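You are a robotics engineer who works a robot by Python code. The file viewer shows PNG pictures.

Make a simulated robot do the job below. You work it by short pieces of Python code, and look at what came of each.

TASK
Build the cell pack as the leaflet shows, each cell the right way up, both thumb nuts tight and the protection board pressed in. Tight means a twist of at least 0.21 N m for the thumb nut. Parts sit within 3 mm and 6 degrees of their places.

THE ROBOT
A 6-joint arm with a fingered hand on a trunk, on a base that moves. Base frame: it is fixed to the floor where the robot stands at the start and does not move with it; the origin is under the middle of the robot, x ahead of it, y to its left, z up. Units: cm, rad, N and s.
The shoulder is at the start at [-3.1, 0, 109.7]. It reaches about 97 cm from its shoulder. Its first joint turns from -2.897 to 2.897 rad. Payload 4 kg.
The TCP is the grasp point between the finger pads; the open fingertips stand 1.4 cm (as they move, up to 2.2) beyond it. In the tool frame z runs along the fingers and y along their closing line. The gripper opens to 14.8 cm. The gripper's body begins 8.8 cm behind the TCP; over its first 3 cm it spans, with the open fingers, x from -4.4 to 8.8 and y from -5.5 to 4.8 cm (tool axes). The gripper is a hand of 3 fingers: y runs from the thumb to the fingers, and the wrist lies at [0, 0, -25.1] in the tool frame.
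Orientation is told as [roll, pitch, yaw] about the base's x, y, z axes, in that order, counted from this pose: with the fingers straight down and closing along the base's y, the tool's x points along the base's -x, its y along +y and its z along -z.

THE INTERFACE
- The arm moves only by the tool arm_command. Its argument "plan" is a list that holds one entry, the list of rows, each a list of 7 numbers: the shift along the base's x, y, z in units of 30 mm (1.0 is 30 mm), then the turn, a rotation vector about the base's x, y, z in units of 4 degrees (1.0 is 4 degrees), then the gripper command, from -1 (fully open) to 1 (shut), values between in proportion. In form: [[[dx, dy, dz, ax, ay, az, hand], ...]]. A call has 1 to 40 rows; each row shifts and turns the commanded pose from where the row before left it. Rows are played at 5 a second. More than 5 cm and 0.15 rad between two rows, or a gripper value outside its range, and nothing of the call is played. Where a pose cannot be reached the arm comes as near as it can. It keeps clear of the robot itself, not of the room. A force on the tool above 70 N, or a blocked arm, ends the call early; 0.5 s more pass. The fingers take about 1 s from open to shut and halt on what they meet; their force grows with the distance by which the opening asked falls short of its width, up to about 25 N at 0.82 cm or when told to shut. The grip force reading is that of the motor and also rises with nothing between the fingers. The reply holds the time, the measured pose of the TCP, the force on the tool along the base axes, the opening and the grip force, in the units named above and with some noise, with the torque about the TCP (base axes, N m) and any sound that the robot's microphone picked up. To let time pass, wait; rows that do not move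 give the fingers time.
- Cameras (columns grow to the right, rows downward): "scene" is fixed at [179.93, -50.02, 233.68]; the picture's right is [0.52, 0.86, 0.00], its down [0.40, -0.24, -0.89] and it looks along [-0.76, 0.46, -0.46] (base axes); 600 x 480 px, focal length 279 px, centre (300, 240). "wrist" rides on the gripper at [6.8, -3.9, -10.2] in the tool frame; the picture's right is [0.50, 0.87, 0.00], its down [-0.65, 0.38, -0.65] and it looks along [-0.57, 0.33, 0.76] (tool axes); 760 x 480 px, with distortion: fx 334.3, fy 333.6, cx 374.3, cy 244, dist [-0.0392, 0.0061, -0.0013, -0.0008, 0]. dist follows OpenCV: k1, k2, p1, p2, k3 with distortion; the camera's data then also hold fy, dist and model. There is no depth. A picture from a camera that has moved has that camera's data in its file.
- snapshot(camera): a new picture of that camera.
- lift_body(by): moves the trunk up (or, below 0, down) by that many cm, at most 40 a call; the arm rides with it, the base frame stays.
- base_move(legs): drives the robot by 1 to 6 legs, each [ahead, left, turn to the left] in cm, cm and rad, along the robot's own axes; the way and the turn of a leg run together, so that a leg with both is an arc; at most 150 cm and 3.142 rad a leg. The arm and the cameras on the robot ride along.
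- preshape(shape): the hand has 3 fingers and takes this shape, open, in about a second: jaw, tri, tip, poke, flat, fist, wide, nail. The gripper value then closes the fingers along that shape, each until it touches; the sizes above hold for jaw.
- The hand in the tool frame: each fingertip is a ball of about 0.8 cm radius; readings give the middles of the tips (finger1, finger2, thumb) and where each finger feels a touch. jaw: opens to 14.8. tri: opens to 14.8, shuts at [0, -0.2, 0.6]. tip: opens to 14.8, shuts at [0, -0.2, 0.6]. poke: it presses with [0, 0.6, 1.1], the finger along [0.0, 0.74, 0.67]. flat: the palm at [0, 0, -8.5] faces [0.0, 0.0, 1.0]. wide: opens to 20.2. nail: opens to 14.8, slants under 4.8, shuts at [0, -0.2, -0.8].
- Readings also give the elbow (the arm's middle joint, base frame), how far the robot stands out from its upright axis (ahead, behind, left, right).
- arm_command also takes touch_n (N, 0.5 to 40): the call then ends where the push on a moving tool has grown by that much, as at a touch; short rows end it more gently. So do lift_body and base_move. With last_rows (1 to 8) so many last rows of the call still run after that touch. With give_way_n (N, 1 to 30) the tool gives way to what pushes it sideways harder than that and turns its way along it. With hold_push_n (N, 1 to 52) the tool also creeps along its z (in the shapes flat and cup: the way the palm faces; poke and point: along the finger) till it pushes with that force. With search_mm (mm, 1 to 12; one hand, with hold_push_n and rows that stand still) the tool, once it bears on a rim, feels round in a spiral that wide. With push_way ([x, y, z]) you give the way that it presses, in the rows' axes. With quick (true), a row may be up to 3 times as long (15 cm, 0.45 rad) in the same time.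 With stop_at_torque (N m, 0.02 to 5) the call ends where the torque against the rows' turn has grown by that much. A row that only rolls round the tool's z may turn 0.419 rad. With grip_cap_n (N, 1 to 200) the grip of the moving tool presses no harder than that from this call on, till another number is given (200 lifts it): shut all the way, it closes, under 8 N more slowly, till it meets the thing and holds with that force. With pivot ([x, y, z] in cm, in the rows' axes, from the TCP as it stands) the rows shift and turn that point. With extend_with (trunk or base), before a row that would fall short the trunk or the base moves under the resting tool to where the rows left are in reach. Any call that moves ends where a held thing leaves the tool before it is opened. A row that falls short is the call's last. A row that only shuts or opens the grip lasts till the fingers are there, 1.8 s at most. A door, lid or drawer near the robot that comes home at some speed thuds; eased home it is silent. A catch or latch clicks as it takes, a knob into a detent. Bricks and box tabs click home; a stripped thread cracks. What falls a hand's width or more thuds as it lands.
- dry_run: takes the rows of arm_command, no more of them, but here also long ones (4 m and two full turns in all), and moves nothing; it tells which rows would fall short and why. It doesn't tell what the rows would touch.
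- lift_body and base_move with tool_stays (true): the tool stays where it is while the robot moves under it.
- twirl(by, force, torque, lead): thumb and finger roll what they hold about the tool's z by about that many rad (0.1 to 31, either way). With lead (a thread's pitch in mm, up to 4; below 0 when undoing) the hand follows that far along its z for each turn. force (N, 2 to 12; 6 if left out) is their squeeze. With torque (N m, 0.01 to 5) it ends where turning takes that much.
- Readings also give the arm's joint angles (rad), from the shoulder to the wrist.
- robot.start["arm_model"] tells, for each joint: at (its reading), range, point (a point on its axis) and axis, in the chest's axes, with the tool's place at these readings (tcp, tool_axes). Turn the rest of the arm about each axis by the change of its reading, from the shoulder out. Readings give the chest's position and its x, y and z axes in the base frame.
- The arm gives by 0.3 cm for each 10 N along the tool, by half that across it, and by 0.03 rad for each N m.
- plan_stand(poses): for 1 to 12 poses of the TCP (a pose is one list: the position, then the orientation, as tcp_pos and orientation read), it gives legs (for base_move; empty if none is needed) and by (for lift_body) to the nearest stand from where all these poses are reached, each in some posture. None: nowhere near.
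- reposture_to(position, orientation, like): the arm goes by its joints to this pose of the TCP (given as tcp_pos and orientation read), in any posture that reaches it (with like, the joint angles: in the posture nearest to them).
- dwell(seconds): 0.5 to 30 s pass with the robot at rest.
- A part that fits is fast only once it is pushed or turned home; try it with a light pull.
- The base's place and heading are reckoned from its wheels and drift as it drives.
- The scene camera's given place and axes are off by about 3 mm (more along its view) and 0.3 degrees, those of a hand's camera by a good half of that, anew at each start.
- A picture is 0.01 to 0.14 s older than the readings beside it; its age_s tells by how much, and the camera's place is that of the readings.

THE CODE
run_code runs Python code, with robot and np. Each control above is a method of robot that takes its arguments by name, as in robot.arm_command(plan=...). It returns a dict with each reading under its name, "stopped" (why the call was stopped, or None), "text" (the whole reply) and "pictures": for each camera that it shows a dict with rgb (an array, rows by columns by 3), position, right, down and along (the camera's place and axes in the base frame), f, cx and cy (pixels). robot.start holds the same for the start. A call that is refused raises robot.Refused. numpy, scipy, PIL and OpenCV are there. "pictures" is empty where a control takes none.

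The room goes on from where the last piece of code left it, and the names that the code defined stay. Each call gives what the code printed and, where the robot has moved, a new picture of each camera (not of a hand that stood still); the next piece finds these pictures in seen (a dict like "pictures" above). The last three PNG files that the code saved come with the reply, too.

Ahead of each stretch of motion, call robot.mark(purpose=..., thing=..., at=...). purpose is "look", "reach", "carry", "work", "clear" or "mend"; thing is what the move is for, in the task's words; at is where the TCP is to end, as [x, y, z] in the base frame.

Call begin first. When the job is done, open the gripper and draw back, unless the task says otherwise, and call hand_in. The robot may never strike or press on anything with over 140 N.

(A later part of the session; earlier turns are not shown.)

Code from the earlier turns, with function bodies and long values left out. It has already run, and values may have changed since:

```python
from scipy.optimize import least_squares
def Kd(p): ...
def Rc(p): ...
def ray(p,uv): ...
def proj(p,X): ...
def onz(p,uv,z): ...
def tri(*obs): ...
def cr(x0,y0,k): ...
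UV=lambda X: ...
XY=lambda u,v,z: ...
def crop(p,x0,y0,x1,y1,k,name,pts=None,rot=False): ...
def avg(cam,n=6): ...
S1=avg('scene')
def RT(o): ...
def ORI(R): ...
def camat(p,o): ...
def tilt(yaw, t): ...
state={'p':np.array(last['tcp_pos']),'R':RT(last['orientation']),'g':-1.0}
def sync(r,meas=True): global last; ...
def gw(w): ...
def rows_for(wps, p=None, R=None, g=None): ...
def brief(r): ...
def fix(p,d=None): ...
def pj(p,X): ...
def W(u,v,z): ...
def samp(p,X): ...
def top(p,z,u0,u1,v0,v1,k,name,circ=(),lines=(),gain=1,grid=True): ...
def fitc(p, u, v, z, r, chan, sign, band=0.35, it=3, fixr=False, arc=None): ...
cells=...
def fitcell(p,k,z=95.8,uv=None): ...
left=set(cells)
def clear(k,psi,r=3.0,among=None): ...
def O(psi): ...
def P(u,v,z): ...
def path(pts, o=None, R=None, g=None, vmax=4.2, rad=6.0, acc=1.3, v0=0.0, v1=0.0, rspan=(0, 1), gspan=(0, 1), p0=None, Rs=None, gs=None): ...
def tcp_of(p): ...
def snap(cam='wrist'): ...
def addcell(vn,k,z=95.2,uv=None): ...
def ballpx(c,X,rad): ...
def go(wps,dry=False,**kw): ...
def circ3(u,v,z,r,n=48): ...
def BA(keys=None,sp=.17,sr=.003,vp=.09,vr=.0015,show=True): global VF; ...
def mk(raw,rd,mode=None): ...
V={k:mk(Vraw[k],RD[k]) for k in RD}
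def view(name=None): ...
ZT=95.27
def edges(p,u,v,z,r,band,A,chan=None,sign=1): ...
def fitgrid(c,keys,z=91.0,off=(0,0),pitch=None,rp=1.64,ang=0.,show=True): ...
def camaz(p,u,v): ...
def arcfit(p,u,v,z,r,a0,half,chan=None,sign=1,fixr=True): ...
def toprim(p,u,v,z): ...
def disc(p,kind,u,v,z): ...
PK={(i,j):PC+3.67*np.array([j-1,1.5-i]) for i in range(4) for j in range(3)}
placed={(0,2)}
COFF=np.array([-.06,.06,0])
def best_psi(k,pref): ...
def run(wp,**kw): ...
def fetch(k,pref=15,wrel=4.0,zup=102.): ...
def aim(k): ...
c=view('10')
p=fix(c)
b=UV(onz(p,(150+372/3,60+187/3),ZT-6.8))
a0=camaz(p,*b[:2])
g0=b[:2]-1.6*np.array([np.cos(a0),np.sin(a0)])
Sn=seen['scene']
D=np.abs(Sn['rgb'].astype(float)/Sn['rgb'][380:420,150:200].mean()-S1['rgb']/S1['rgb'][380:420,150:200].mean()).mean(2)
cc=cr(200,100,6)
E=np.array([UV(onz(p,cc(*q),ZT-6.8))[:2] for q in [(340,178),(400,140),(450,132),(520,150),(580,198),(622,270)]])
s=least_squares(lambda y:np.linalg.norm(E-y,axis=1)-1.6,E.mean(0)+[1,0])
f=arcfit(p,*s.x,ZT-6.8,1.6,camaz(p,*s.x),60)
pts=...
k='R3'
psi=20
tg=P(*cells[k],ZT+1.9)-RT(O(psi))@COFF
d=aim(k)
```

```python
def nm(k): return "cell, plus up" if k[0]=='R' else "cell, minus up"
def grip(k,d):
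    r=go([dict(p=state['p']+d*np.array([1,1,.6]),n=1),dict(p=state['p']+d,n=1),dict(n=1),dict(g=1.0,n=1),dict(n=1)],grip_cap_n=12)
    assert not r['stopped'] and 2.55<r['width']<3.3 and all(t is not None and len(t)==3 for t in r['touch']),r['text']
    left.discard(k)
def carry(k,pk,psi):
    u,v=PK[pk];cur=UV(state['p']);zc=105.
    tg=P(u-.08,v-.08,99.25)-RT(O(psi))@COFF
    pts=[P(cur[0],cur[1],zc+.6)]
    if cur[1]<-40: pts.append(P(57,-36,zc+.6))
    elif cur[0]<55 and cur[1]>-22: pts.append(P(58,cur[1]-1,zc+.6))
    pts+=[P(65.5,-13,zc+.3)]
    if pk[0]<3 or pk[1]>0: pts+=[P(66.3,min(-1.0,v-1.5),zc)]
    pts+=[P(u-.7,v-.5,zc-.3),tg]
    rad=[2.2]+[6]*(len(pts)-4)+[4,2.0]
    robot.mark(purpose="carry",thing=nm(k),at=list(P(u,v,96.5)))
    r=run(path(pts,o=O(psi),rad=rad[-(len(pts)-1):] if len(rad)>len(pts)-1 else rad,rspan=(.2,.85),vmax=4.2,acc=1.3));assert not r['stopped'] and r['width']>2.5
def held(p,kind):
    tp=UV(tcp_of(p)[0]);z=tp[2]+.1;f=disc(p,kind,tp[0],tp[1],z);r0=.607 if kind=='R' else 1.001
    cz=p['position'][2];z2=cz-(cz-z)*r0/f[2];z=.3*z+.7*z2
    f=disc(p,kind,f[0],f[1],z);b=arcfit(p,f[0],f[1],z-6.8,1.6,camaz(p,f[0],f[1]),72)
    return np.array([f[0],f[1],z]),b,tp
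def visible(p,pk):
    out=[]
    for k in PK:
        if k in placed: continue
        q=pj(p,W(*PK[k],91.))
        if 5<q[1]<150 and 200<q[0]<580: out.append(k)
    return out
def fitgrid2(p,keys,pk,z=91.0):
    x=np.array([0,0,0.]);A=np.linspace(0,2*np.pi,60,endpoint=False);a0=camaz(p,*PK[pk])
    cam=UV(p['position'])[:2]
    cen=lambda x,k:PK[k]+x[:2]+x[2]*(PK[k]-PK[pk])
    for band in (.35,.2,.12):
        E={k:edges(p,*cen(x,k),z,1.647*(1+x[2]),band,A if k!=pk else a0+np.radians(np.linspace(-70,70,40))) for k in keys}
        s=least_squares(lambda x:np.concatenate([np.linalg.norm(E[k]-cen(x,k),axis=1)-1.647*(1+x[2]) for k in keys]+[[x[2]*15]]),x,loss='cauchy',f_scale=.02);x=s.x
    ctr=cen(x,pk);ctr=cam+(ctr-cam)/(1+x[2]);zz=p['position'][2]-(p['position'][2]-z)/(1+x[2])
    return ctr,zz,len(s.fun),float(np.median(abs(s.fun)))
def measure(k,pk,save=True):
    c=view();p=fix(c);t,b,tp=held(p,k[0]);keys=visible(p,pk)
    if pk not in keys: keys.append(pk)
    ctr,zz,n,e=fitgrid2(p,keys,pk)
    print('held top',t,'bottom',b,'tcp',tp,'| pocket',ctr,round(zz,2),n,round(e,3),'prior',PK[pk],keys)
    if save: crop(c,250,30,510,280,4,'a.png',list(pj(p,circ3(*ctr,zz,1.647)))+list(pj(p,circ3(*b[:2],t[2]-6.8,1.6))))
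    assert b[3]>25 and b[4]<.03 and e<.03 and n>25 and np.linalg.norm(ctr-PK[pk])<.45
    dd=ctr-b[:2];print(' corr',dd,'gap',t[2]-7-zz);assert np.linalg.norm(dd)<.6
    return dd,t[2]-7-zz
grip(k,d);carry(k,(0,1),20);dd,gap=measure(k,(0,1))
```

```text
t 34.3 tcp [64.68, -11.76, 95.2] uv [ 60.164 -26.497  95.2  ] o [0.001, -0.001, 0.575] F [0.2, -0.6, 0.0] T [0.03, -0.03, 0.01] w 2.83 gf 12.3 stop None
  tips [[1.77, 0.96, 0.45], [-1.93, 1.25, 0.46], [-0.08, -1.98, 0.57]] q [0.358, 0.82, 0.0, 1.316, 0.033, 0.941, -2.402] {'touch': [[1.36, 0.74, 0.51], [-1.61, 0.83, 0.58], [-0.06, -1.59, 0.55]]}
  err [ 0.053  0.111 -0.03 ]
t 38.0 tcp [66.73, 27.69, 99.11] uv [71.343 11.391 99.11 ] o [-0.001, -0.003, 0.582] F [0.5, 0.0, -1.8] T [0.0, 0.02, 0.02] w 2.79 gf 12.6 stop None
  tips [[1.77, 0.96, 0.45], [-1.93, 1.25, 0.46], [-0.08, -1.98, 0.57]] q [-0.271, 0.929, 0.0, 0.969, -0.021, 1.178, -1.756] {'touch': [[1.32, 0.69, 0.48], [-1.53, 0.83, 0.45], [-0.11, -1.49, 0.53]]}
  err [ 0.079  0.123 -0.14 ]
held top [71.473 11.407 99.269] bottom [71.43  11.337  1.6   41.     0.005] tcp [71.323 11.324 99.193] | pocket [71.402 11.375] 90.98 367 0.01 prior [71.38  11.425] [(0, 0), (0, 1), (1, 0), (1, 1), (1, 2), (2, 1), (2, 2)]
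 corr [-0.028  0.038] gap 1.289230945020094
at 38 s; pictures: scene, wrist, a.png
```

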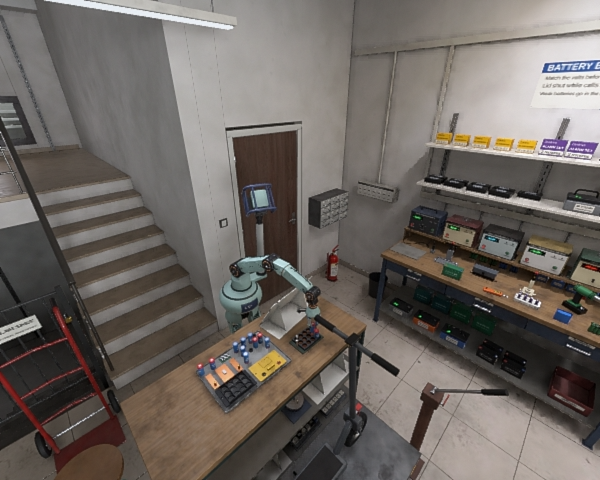

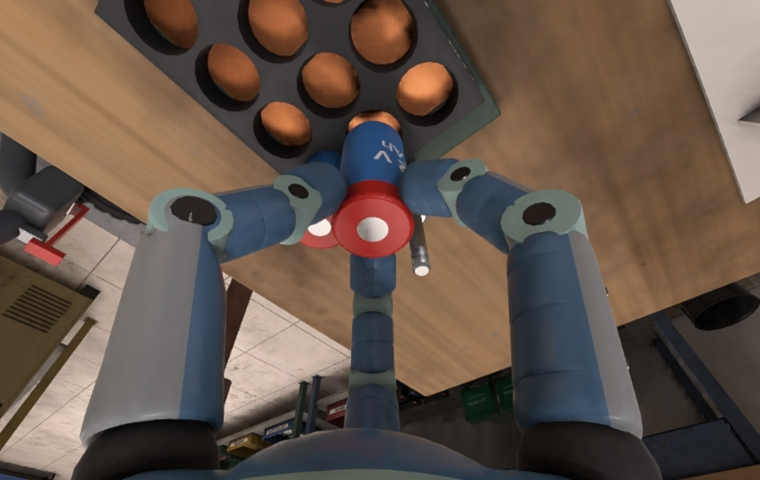

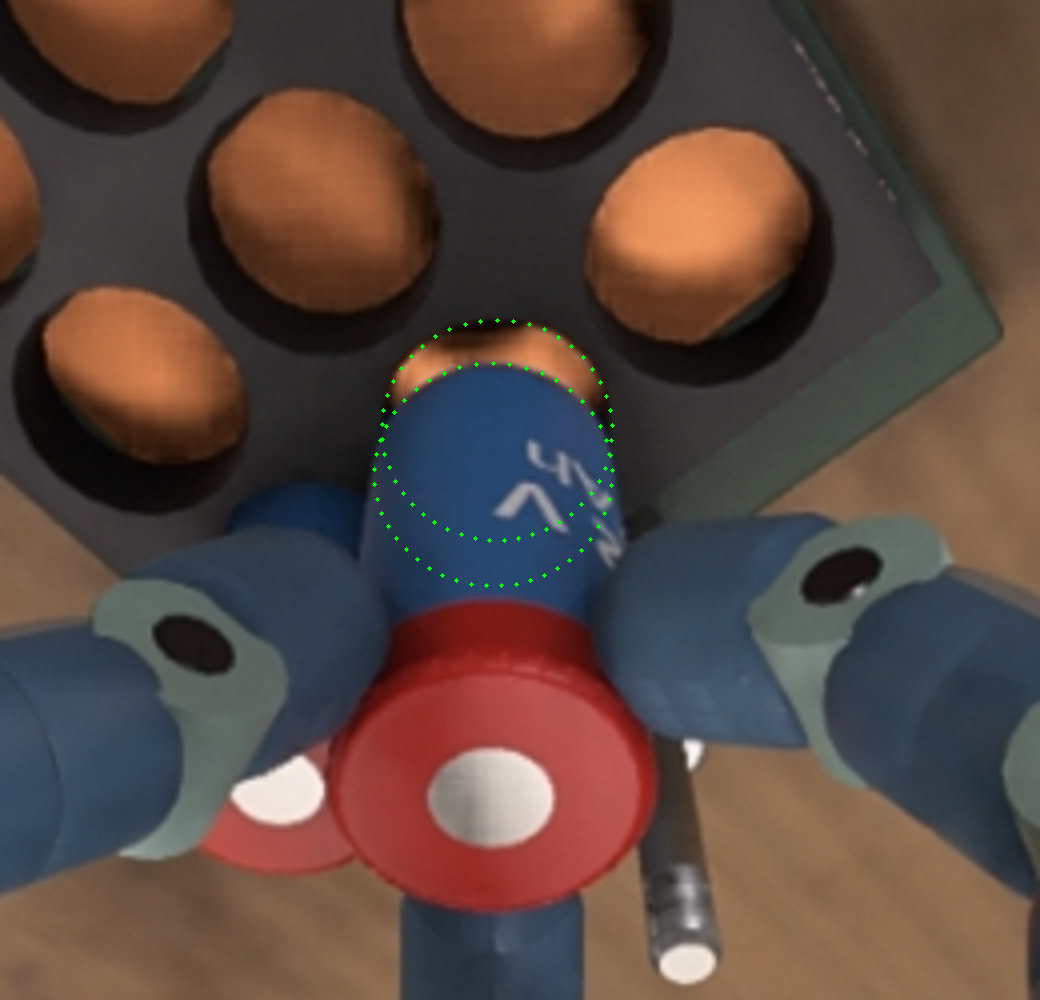

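```python
def insert(pk,dd,gap,depth):
    p0=state['p'].copy();p1=p0+P(dd[0],dd[1],-(gap-.45));z_end=p0[2]-gap-depth
    wp=[dict(p=p1,n=2),dict(p=p1+[0,0,-.8],n=3)]
    rest=p1[2]-.8-z_end
    if rest>.05: wp.append(dict(p=np.r_[p1[:2],z_end],n=int(np.ceil(rest/.45))))
    r=go(wp,touch_n=3)
    got=p0[2]-gap-(r['tcp_pos'][2] if r['stopped'] else z_end);print(' depth',round(got,2))
    assert got>depth-.35,'stuck'
    placed.add(pk)
insert((0,1),dd,gap,1.85)
k='R2';psi=fetch(k,40);d=aim(k)
```

```text
t 40.3 tcp [66.58, 27.71, 96.16] uv [71.202 11.446 96.16 ] o [-0.001, -0.005, 0.582] F [1.4, 0.5, -1.3] T [0.02, -0.03, -0.01] w 2.79 gf 12.1 stop None
  tips [[1.77, 0.96, 0.45], [-1.93, 1.25, 0.46], [-0.08, -1.98, 0.57]] q [-0.269, 0.96, 0.0, 0.998, -0.019, 1.115, -1.758] {'touch': [[1.26, 0.67, 0.51], [-1.58, 0.94, 0.54], [-0.12, -1.5, 0.48]]}
  err [-0.034  0.139  0.049]
 depth 1.85
fetch R2 0.0 0.53
  err [-0.034  0.139  0.069]
t 44.8 tcp [55.7, -8.52, 96.9] uv [ 52.185 -21.255  96.9  ] o [0.003, -0.005, 0.231] F [-0.6, 0.1, 0.4] T [0.0, 0.01, 0.0] w 4.57 gf 0.1 stop None
  tips [[2.75, 1.52, 0.6], [-2.71, 1.5, 0.57], [0.05, -2.97, 0.54]] q [0.339, 0.578, 0.0, 1.742, 0.038, 0.756, -2.047] {}
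  err [ 0.134  0.083 -0.27 ]
aim R2 [ 52.257 -21.263   0.608] prior [ 52.111 -21.278] d [ 0.026 -0.073 -1.751]
at 45 s; pictures: scene, wrist
```

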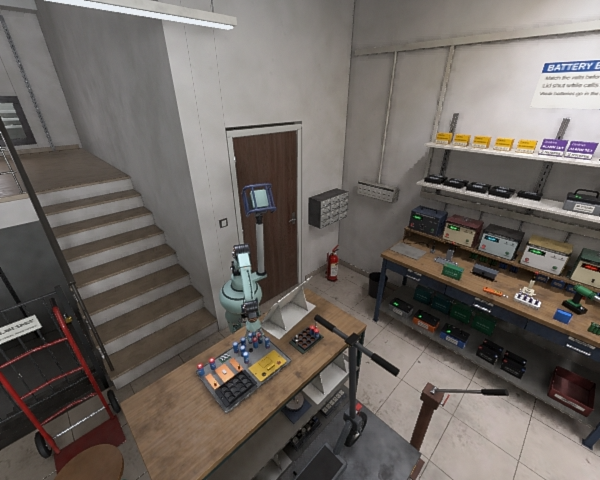

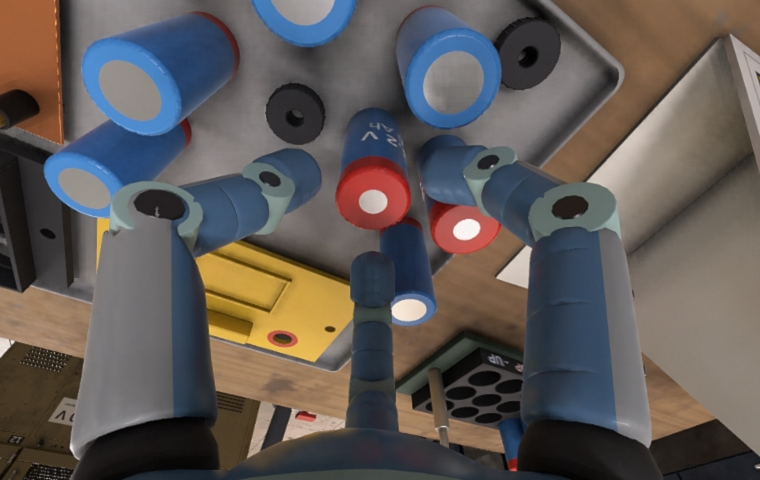

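```python
grip(k,d);carry(k,(0,0),40);dd,gap=measure(k,(0,0))
```

```text
t 46.9 tcp [55.62, -8.6, 95.4] uv [ 52.089 -21.314  95.4  ] o [0.003, -0.004, 0.231] F [0.7, 0.0, 0.3] T [0.03, 0.02, 0.0] w 2.78 gf 10.1 stop None
  tips [[1.93, 1.13, 0.59], [-1.94, 1.08, 0.59], [0.03, -2.0, 0.59]] q [0.339, 0.607, 0.0, 1.745, 0.04, 0.723, -2.051] {'touch': [[1.48, 0.87, 0.54], [-1.44, 0.83, 0.62], [-0.05, -1.5, 0.6]]}
  err [ 0.012  0.096 -0.019]
t 50.8 tcp [63.12, 26.84, 99.15] uv [67.635 11.405 99.15 ] o [-0.001, 0.003, 0.927] F [0.1, 0.7, -1.4] T [0.04, -0.01, 0.02] w 2.82 gf 11.9 stop None
  tips [[1.88, 1.1, 0.48], [-1.94, 1.08, 0.59], [-0.1, -2.05, 0.5]] q [-0.279, 0.812, 0.0, 1.203, -0.024, 1.063, -2.087] {'touch': [[1.37, 0.75, 0.48], [-1.5, 0.8, 0.59], [-0.06, -1.51, 0.47]]}
  err [ 0.012  0.145 -0.1  ]
held top [67.631 11.451 99.163] bottom [67.63  11.232  1.6   41.     0.007] tcp [67.608 11.374 99.187] | pocket [67.717 11.481] 91.07 263 0.011 prior [67.71  11.425] [(0, 0), (1, 0), (1, 1), (1, 2), (2, 1)]
 corr [0.088 0.249] gap 1.0942016858181915
at 51 s; pictures: scene, wrist, a.png
```

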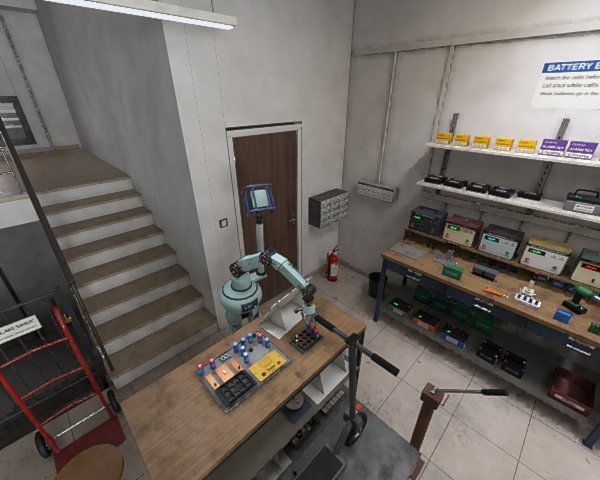

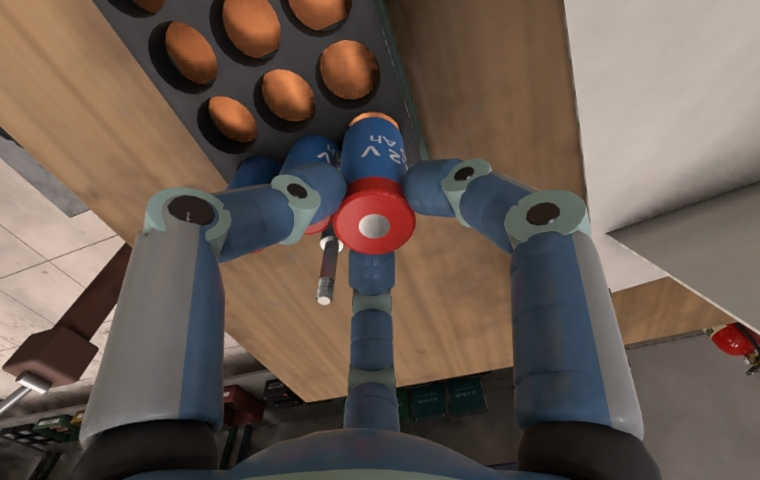

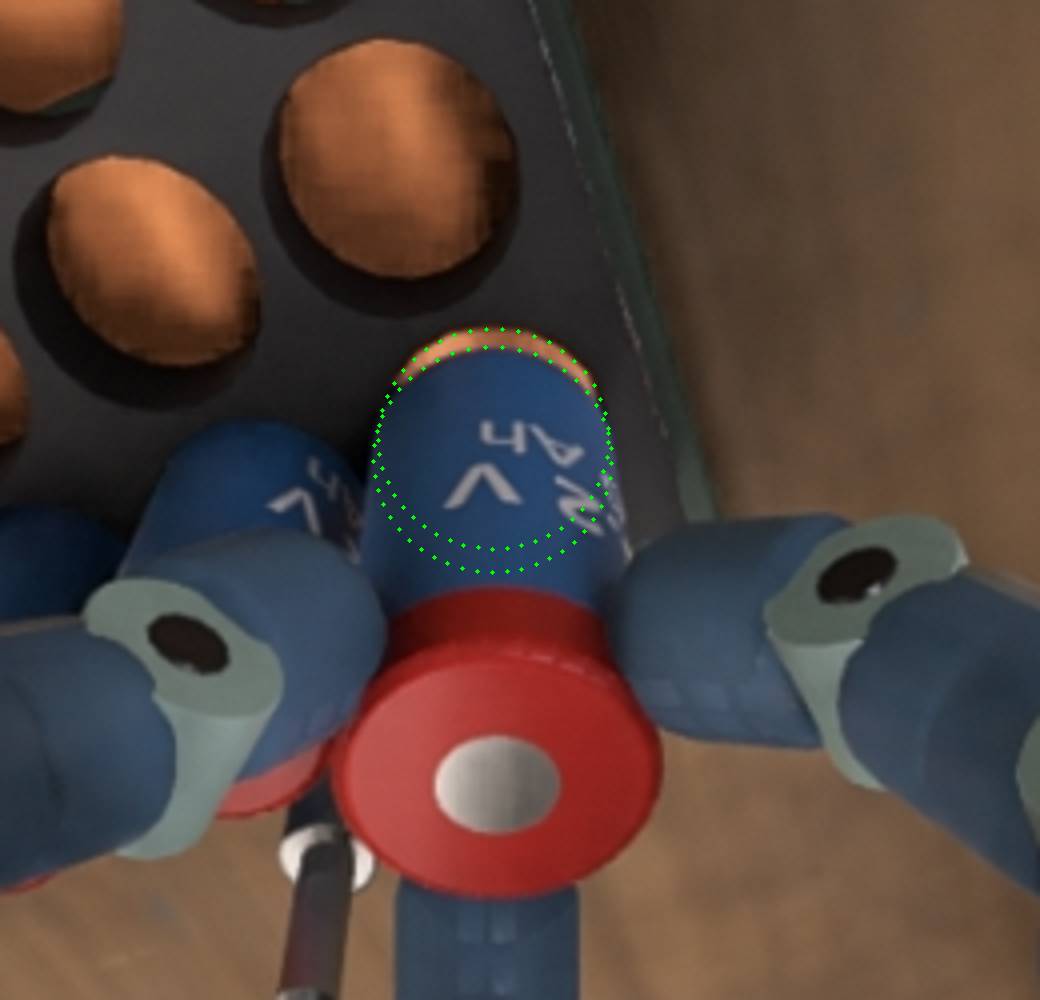

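```python
insert((0,0),dd-np.array([0,.02]),gap,1.8)
k='B1';psi=fetch(k,15);d=aim(k)
```

```text
t 53.1 tcp [63.14, 27.07, 96.27] uv [67.708 11.624 96.27 ] o [0.0, 0.002, 0.924] F [0.2, 0.2, -1.1] T [0.05, -0.03, 0.02] w 2.84 gf 12.0 stop None
  tips [[1.96, 1.11, 0.54], [-1.94, 1.08, 0.59], [-0.1, -2.05, 0.5]] q [-0.279, 0.85, 0.0, 1.215, -0.024, 1.011, -2.086] {'touch': [[1.41, 0.71, 0.53], [-1.48, 0.74, 0.54], [-0.02, -1.52, 0.48]]}
  err [-0.003  0.135 -0.086]
 depth 1.8
fetch B1 15.0 1.13
  err [-0.015  0.128 -0.086]
t 57.4 tcp [59.74, -1.85, 97.06] uv [ 57.667 -15.709  97.06 ] o [0.001, -0.002, 0.495] F [0.1, 0.3, -1.1] T [-0.02, 0.02, 0.0] w 4.43 gf 0.0 stop None
  tips [[2.58, 1.59, 0.57], [-2.62, 1.48, 0.58], [0.02, -2.96, 0.66]] q [0.202, 0.637, 0.0, 1.614, 0.023, 0.822, -2.164] {}
  err [ 0.149  0.29  -0.11 ]
aim B1 [ 57.592 -15.897   1.003] prior [ 57.56  -15.925] d [-0.093 -0.24  -1.858]
at 57 s; pictures: scene, wrist
```

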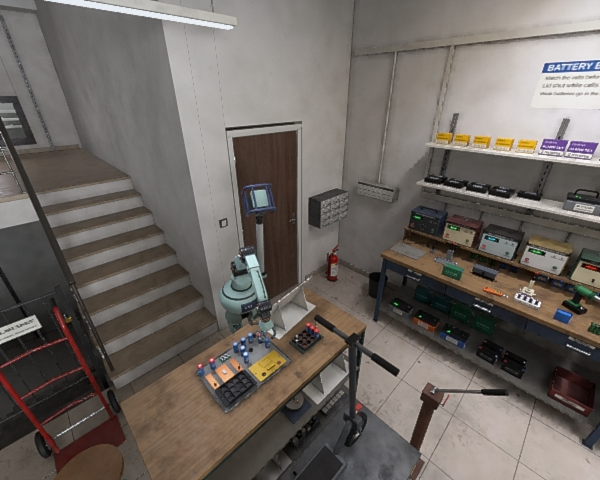

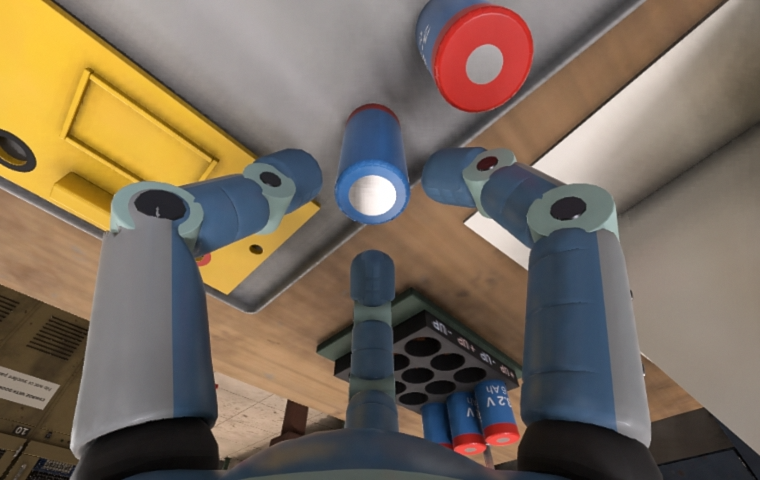

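```python
def held(p,kind):
    tp=UV(tcp_of(p)[0]);z=tp[2]+.05;f=disc(p,kind,tp[0],tp[1],z);r0=.607 if kind=='R' else 1.001
    cz=p['position'][2];z2=cz-(cz-z)*r0/f[2];z=.3*z+.7*z2
    f=disc(p,kind,f[0],f[1],z)
    b=arcfit(p,f[0],f[1],z-6.8,1.6,camaz(p,f[0],f[1]),72,*(((0,1,0),-1) if kind=='B' else ()))
    return np.array([f[0],f[1],z]),b,tp
pp=fix(view());f=disc(pp,'B',*cells[k],ZT);print(np.array(f),arcfit(pp,f[0],f[1],ZT-6.8,1.6,camaz(pp,f[0],f[1]),72,(0,1,0),-1))
grip(k,d);carry(k,(1,2),15);dd,gap=measure(k,(1,2))
```

```text
[ 57.591 -15.896   1.003] [ 57.587 -15.928   1.6    41.      0.003]
t 59.7 tcp [59.62, -2.16, 95.22] uv [ 57.478 -15.983  95.22 ] o [0.001, -0.002, 0.495] F [-0.5, -0.1, 0.5] T [-0.01, 0.03, -0.01] w 2.75 gf 8.3 stop None
  tips [[1.92, 1.01, 0.53], [-1.86, 0.96, 0.6], [-0.04, -2.13, 0.49]] q [0.208, 0.667, 0.0, 1.621, 0.023, 0.785, -2.171] {'touch': [[1.33, 0.81, 0.68], [-1.44, 0.8, 0.58], [0.04, -1.46, 0.47]]}
  err [ 0.054  0.256 -0.092]
t 62.9 tcp [71.13, 25.14, 99.31] uv [75.029  7.887 99.31 ] o [0.001, -0.002, 0.495] F [0.5, -0.3, -1.9] T [0.0, 0.04, -0.01] w 2.65 gf 12.5 stop None
  tips [[1.82, 1.07, 0.6], [-1.89, 1.02, 0.63], [-0.05, -2.01, 0.52]] q [-0.209, 1.07, 0.0, 0.681, -0.014, 1.321, -1.735] {'touch': [[1.44, 0.8, 0.6], [-1.37, 0.9, 0.59], [0.03, -1.46, 0.47]]}
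  err [0.101 0.285 0.06 ]
held top [75.026  7.868 99.336] bottom [74.911  7.743  1.6   37.     0.022] tcp [74.996  7.821 99.291] | pocket [75.107  7.755] 91.08 296 0.01 prior [75.05   7.755] [(1, 0), (1, 1), (1, 2), (2, 1), (2, 2), (3, 2)]
 corr [0.196 0.012] gap 1.2515367309773353
at 63 s; pictures: scene, wrist, a.png
```

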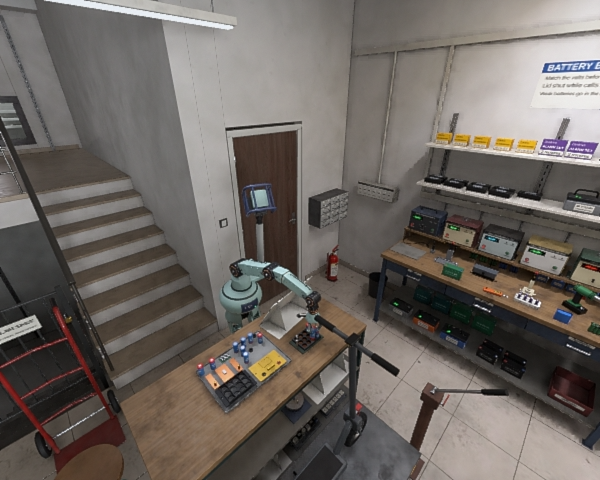

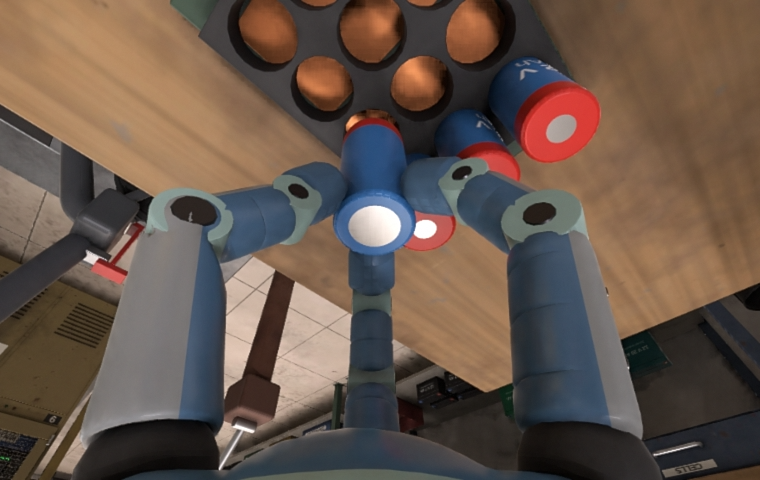

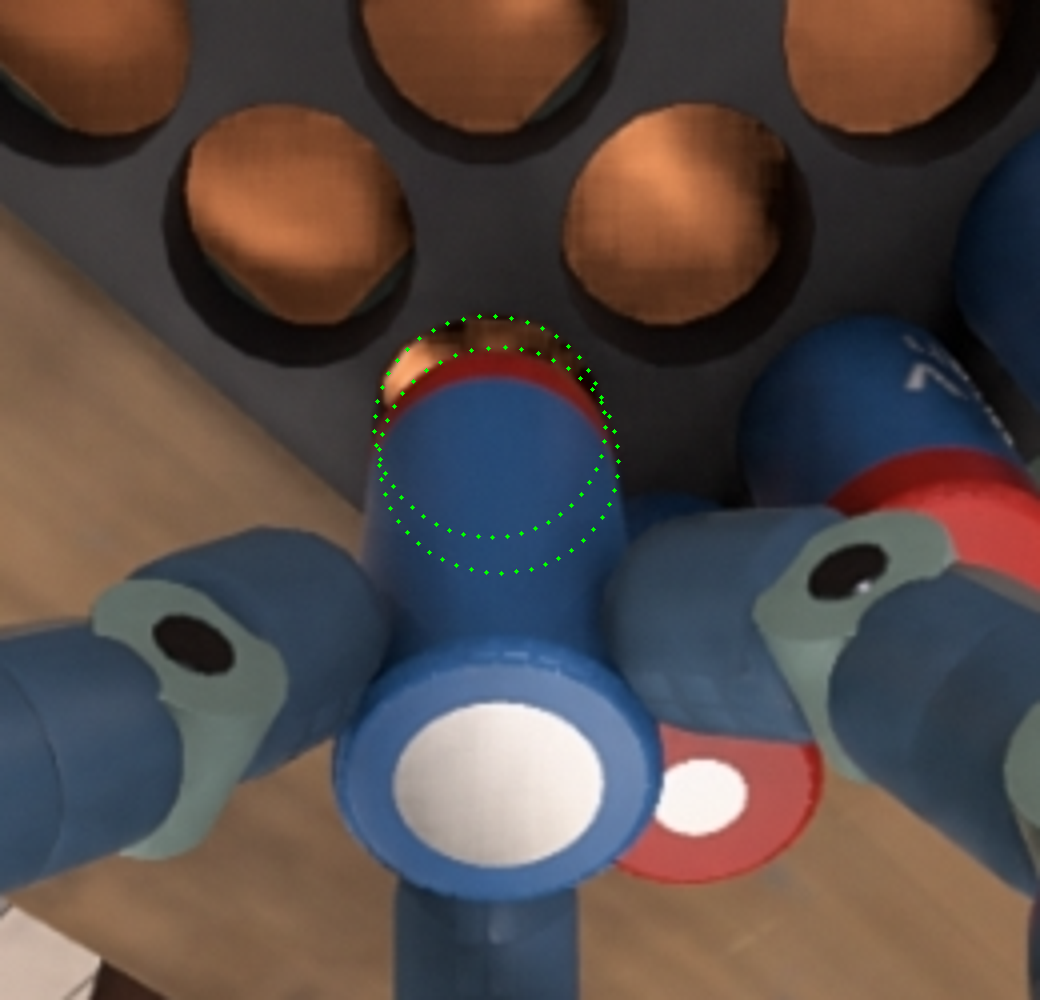

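```python
for p_,kk in ((pp,'B1'),(VF['5'],'B2'),(VF['6'],'B2'),(fix(V['10']),'B6')):
    f=disc(p_,'B',*cells[kk],ZT);print(kk,np.array(f),*[arcfit(p_,f[0],f[1],ZT-L,1.6,camaz(p_,f[0],f[1]),65,(-1,0,1),1) for L in (6.0,6.2)])
```

```text
B1 [ 57.591 -15.896   1.003] [ 57.598 -15.914   1.6    41.      0.006] [ 57.645 -15.869   1.6    41.      0.005]
B2 [ 46.729 -21.291   1.001] [ 46.74  -21.301   1.6    41.      0.009] [ 46.676 -21.201   1.6    41.      0.008]
B2 [ 46.731 -21.286   1.004] [ 46.752 -21.308   1.6    41.      0.005] [ 46.661 -21.173   1.6    41.      0.005]
B6 [ 57.48  -32.242   1.008] [ 57.461 -32.228   1.6    41.      0.003] [ 57.53  -32.304   1.6    41.      0.005]
at 63 s; pictures: none, as the robot has not moved
```

```python
def held(p,kind):
    tp=UV(tcp_of(p)[0]);z=tp[2]+.05;f=disc(p,kind,tp[0],tp[1],z);r0=.607 if kind=='R' else 1.002
    cz=p['position'][2];z2=cz-(cz-z)*r0/f[2];z=.3*z+.7*z2
    f=np.array(disc(p,kind,f[0],f[1],z))
    if kind=='R': b=arcfit(p,f[0],f[1],z-6.8,1.6,camaz(p,f[0],f[1]),72)
    else:
        b=arcfit(p,f[0],f[1],z-6.03,1.6,camaz(p,f[0],f[1]),65,(-1,0,1),1);b[:2]=f[:2]+(b[:2]-f[:2])*6.9/6.03
    return np.array([f[0],f[1],z]),b,tp
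dd,gap=measure(k,(1,2))
insert((1,2),dd,gap,1.15)
k='B6';psi=fetch(k,15,wrel=3.9,zup=102.5);d=aim(k)
```

```text
held top [75.033  7.873 99.326] bottom [75.028  7.741  1.6   41.     0.003] tcp [74.996  7.821 99.291] | pocket [75.106  7.755] 91.09 296 0.01 prior [75.05   7.755] [(1, 0), (1, 1), (1, 2), (2, 1), (2, 2), (3, 2)]
 corr [0.079 0.014] gap 1.241282172548324
t 64.8 tcp [71.2, 25.0, 96.89] uv [75.064  7.734 96.89 ] o [0.001, -0.002, 0.495] F [-0.2, 0.2, -1.7] T [0.04, 0.01, 0.01] w 2.67 gf 11.9 stop None
  tips [[1.82, 1.07, 0.6], [-1.89, 1.02, 0.63], [0.02, -1.93, 0.55]] q [-0.208, 1.094, 0.0, 0.7, -0.012, 1.278, -1.737] {'touch': [[1.34, 0.88, 0.61], [-1.4, 0.93, 0.6], [0.05, -1.33, 0.53]]}
  err [0.058 0.119 0.031]
 depth 1.15
fetch B6 -25.0 1.02
  err [0.089 0.121 0.081]
t 69.3 tcp [63.37, -17.71, 97.07] uv [ 57.505 -31.978  97.07 ] o [-0.004, 0.001, -0.202] F [1.2, -0.4, 0.3] T [0.01, 0.04, -0.01] w 4.56 gf 0.1 stop None
  tips [[2.55, 1.44, 0.6], [-2.56, 1.54, 0.62], [0.04, -2.9, 0.48]] q [0.454, 0.808, 0.0, 1.285, 0.033, 0.99, -1.721] {}
  err [ 0.04   0.193 -0.1  ]
aim B6 [ 57.408 -32.093   1.001] prior [ 57.544 -32.143] d [-0.101 -0.146 -1.852]
at 69 s; pictures: scene, wrist, a.png
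```

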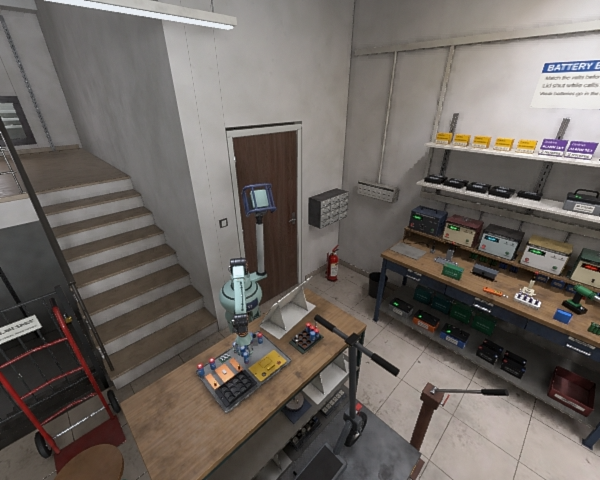

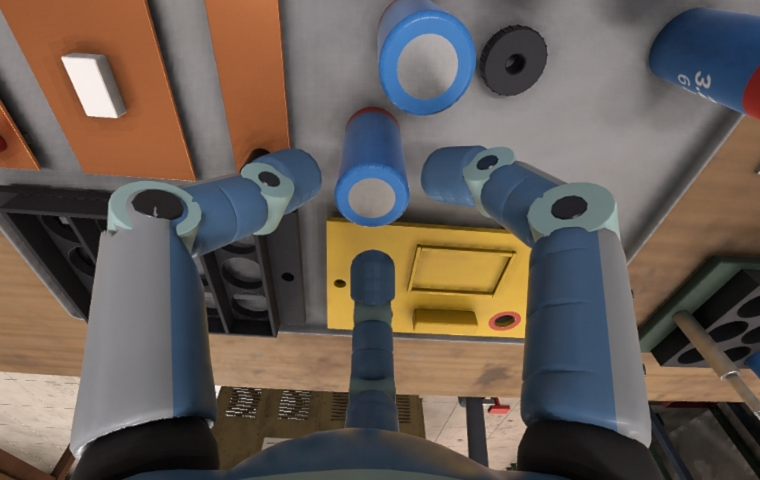

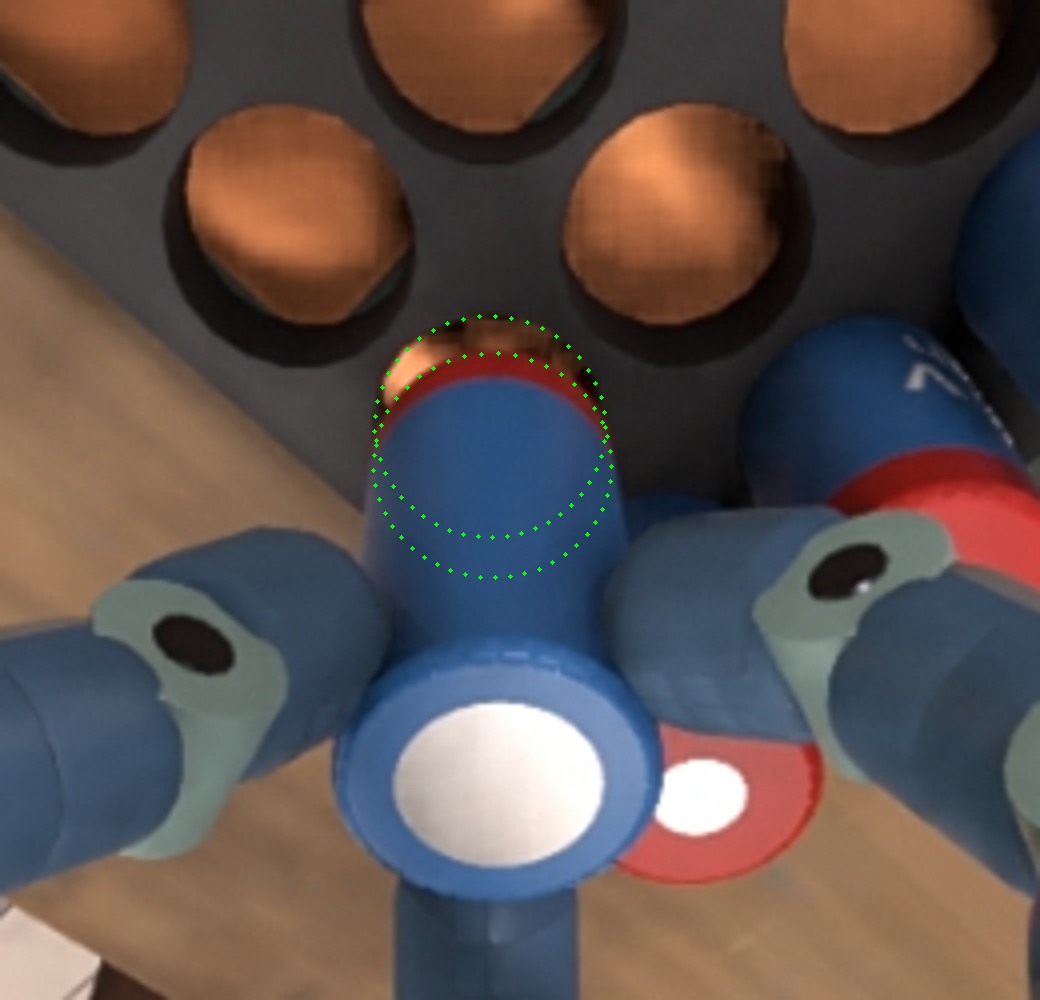

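```python
view('a_'+k)
grip(k,d);carry(k,(1,1),15);dd,gap=measure(k,(1,1))
c=view('p11');top(c,96.0,63,79,-3,17,45,'b.png',circ=[(*PK[q],1.6) for q in placed])
```

```text
t 71.5 tcp [63.37, -17.99, 95.2] uv [ 57.439 -32.251  95.2  ] o [-0.004, 0.001, -0.202] F [-1.4, -0.4, -0.6] T [-0.01, -0.01, 0.02] w 2.67 gf 8.1 stop None
  tips [[1.95, 0.98, 0.56], [-1.77, 1.06, 0.58], [0.02, -1.93, 0.59]] q [0.457, 0.838, 0.0, 1.286, 0.033, 0.956, -1.726] {'touch': [[1.65, 0.83, 0.53], [-1.26, 0.92, 0.64], [0.09, -1.44, 0.58]]}
  err [ 0.076  0.067 -0.118]
t 75.4 tcp [67.54, 24.05, 99.22] uv [71.283  7.663 99.22 ] o [0.008, 0.0, 0.489] F [0.6, -0.4, -1.1] T [-0.01, -0.01, 0.03] w 2.64 gf 11.9 stop None
  tips [[2.04, 1.25, 0.56], [-1.75, 1.09, 0.66], [0.0, -1.88, 0.52]] q [-0.211, 0.911, 0.0, 1.005, -0.009, 1.159, -1.728] {'touch': [[1.62, 0.91, 0.58], [-1.34, 0.86, 0.65], [0.08, -1.38, 0.55]]}
  err [ 0.026  0.061 -0.03 ]
held top [71.061  7.743 99.291] bottom [71.102  7.729  1.6   41.     0.003] tcp [71.239  7.668 99.183] | pocket [71.336  7.792] 91.07 375 0.01 prior [71.38   7.755] [(1, 0), (1, 1), (2, 0), (2, 1), (2, 2), (3, 1), (3, 2)]
 corr [0.234 0.062] gap 1.2234213399802059
at 75 s; pictures: scene, wrist, a.png, b.png
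```

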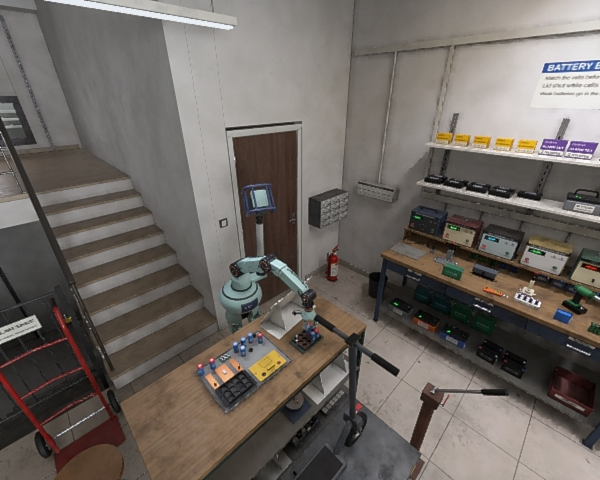

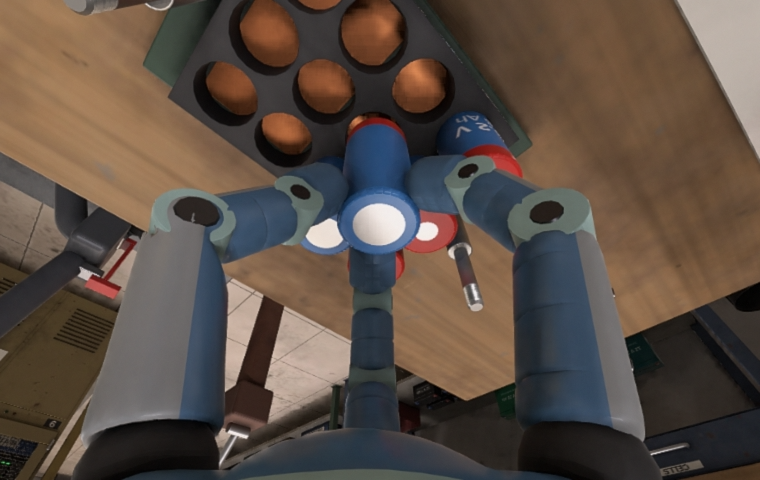

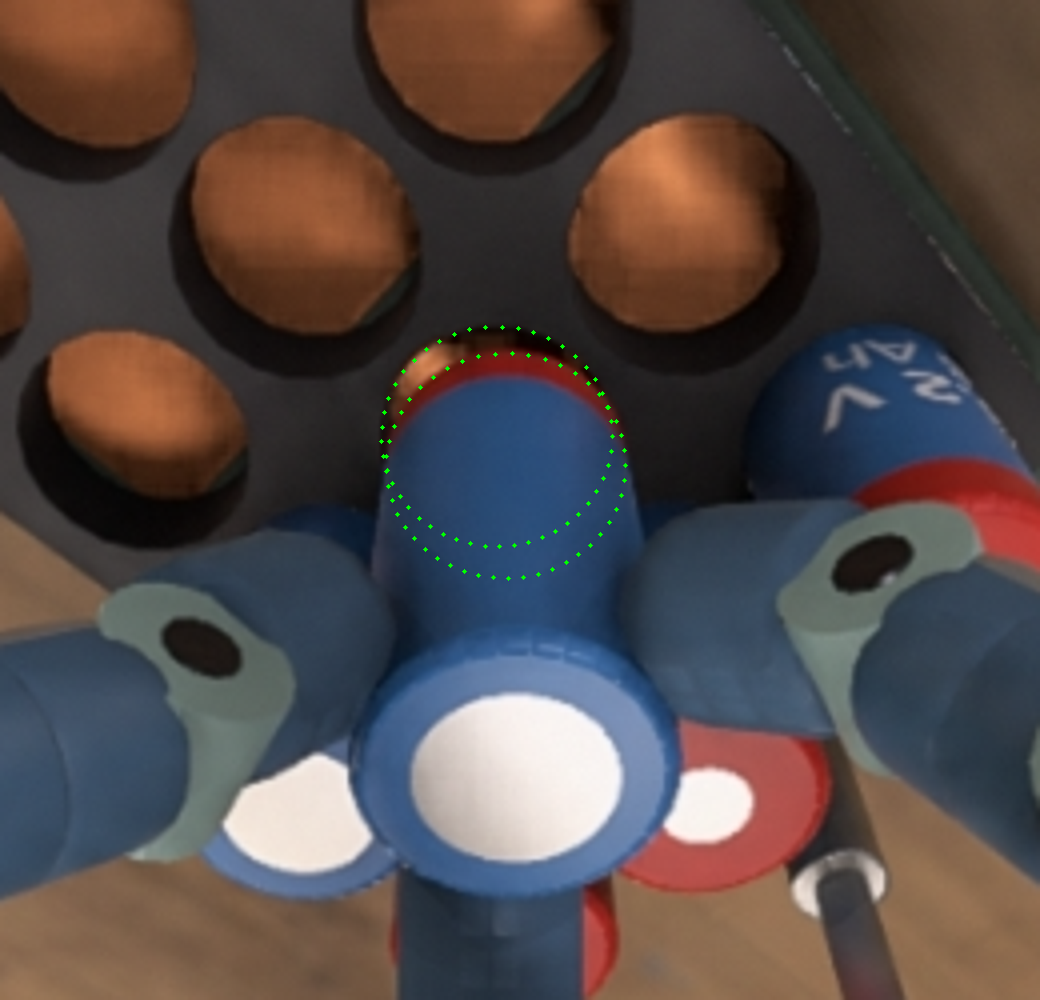

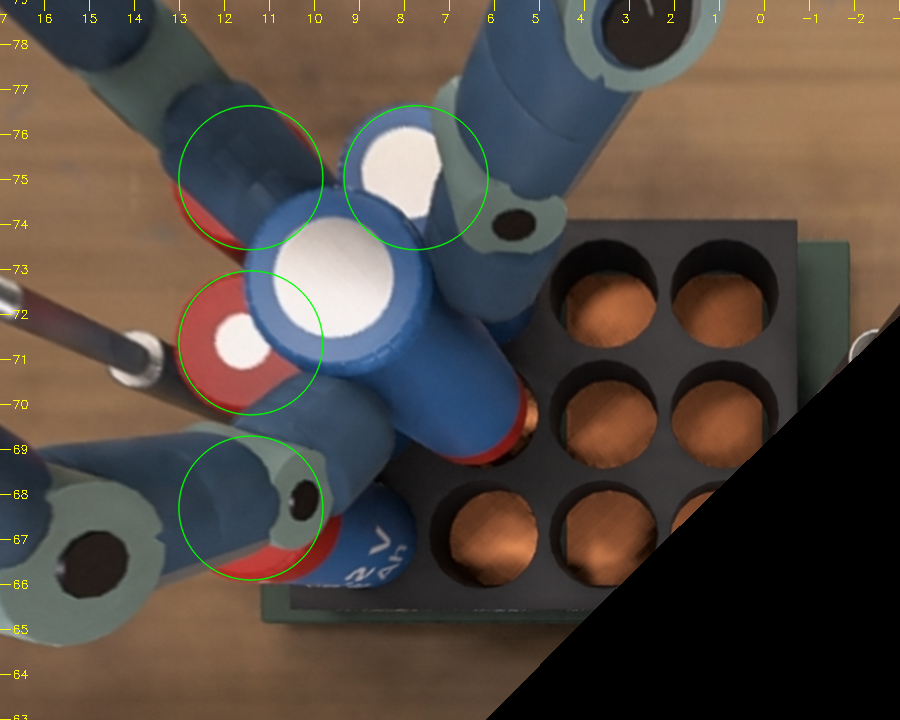

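```python
insert((1,1),dd,gap,0.95)
k='B5';psi=fetch(k,15,wrel=3.9,zup=102.5);d=aim(k);view('a_'+k)
grip(k,d);carry(k,(1,0),15);dd,gap=measure(k,(1,0))
```

```text
t 77.2 tcp [67.89, 24.3, 96.89] uv [71.682  7.824 96.89 ] o [0.004, 0.0, 0.492] F [-0.1, 0.3, -1.1] T [-0.01, -0.01, -0.01] w 2.64 gf 12.1 stop None
  tips [[2.04, 1.25, 0.56], [-1.75, 1.09, 0.66], [0.0, -1.88, 0.52]] q [-0.213, 0.948, 0.0, 0.998, -0.009, 1.129, -1.726] {'touch': [[1.59, 0.87, 0.51], [-1.32, 0.83, 0.64], [0.16, -1.4, 0.47]]}
  err [ 0.19   0.161 -0.187]
 depth 0.95
fetch B5 15.0 1.09
  err [ 0.166  0.146 -0.027]
t 81.6 tcp [58.15, -17.54, 97.21] uv [ 52.468 -30.598  97.21 ] o [0.001, 0.002, 0.492] F [0.3, 0.3, 0.5] T [-0.01, 0.0, 0.01] w 4.54 gf 0.0 stop None
  tips [[2.61, 1.62, 0.61], [-2.6, 1.52, 0.55], [0.08, -3.02, 0.63]] q [0.482, 0.686, 0.0, 1.527, 0.04, 0.867, -2.449] {}
  err [0.199 0.207 0.04 ]
aim B5 [ 52.268 -30.686   1.007] prior [ 52.311 -30.731] d [-0.2   -0.144 -2.035]
t 83.8 tcp [57.89, -17.86, 95.15] uv [ 52.14  -30.848  95.15 ] o [-0.001, 0.0, 0.492] F [1.4, -0.5, 0.6] T [-0.03, 0.01, 0.03] w 2.77 gf 8.3 stop None
  tips [[1.75, 1.1, 0.62], [-2.11, 1.2, 0.51], [-0.03, -1.95, 0.58]] q [0.487, 0.716, 0.0, 1.541, 0.042, 0.822, -2.457] {'touch': [[1.39, 0.98, 0.55], [-1.6, 0.95, 0.49], [0.06, -1.42, 0.63]]}
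  err [0.072 0.1   0.015]
t 87.6 tcp [63.99, 23.18, 99.12] uv [67.628  7.643 99.12 ] o [-0.001, 0.002, 0.492] F [-0.9, -0.1, -1.7] T [0.01, -0.02, -0.01] w 2.8 gf 12.0 stop None
  tips [[1.72, 1.08, 0.49], [-1.99, 1.17, 0.44], [0.0, -1.96, 0.53]] q [-0.22, 0.794, 0.0, 1.239, -0.019, 1.044, -1.712] {'touch': [[1.36, 0.89, 0.52], [-1.6, 1.06, 0.47], [-0.03, -1.43, 0.54]]}
  err [ 0.041  0.042 -0.13 ]
held top [67.706  7.826 99.26 ] bottom [67.604  7.725  1.6   41.     0.003] tcp [67.509  7.636 99.109] | pocket [67.676  7.751] 91.03 271 0.011 prior [67.71   7.755] [(1, 0), (2, 0), (2, 1), (3, 0), (3, 1)]
 corr [0.072 0.025] gap 1.227586878925365
at 88 s; pictures: scene, wrist, a.png
```

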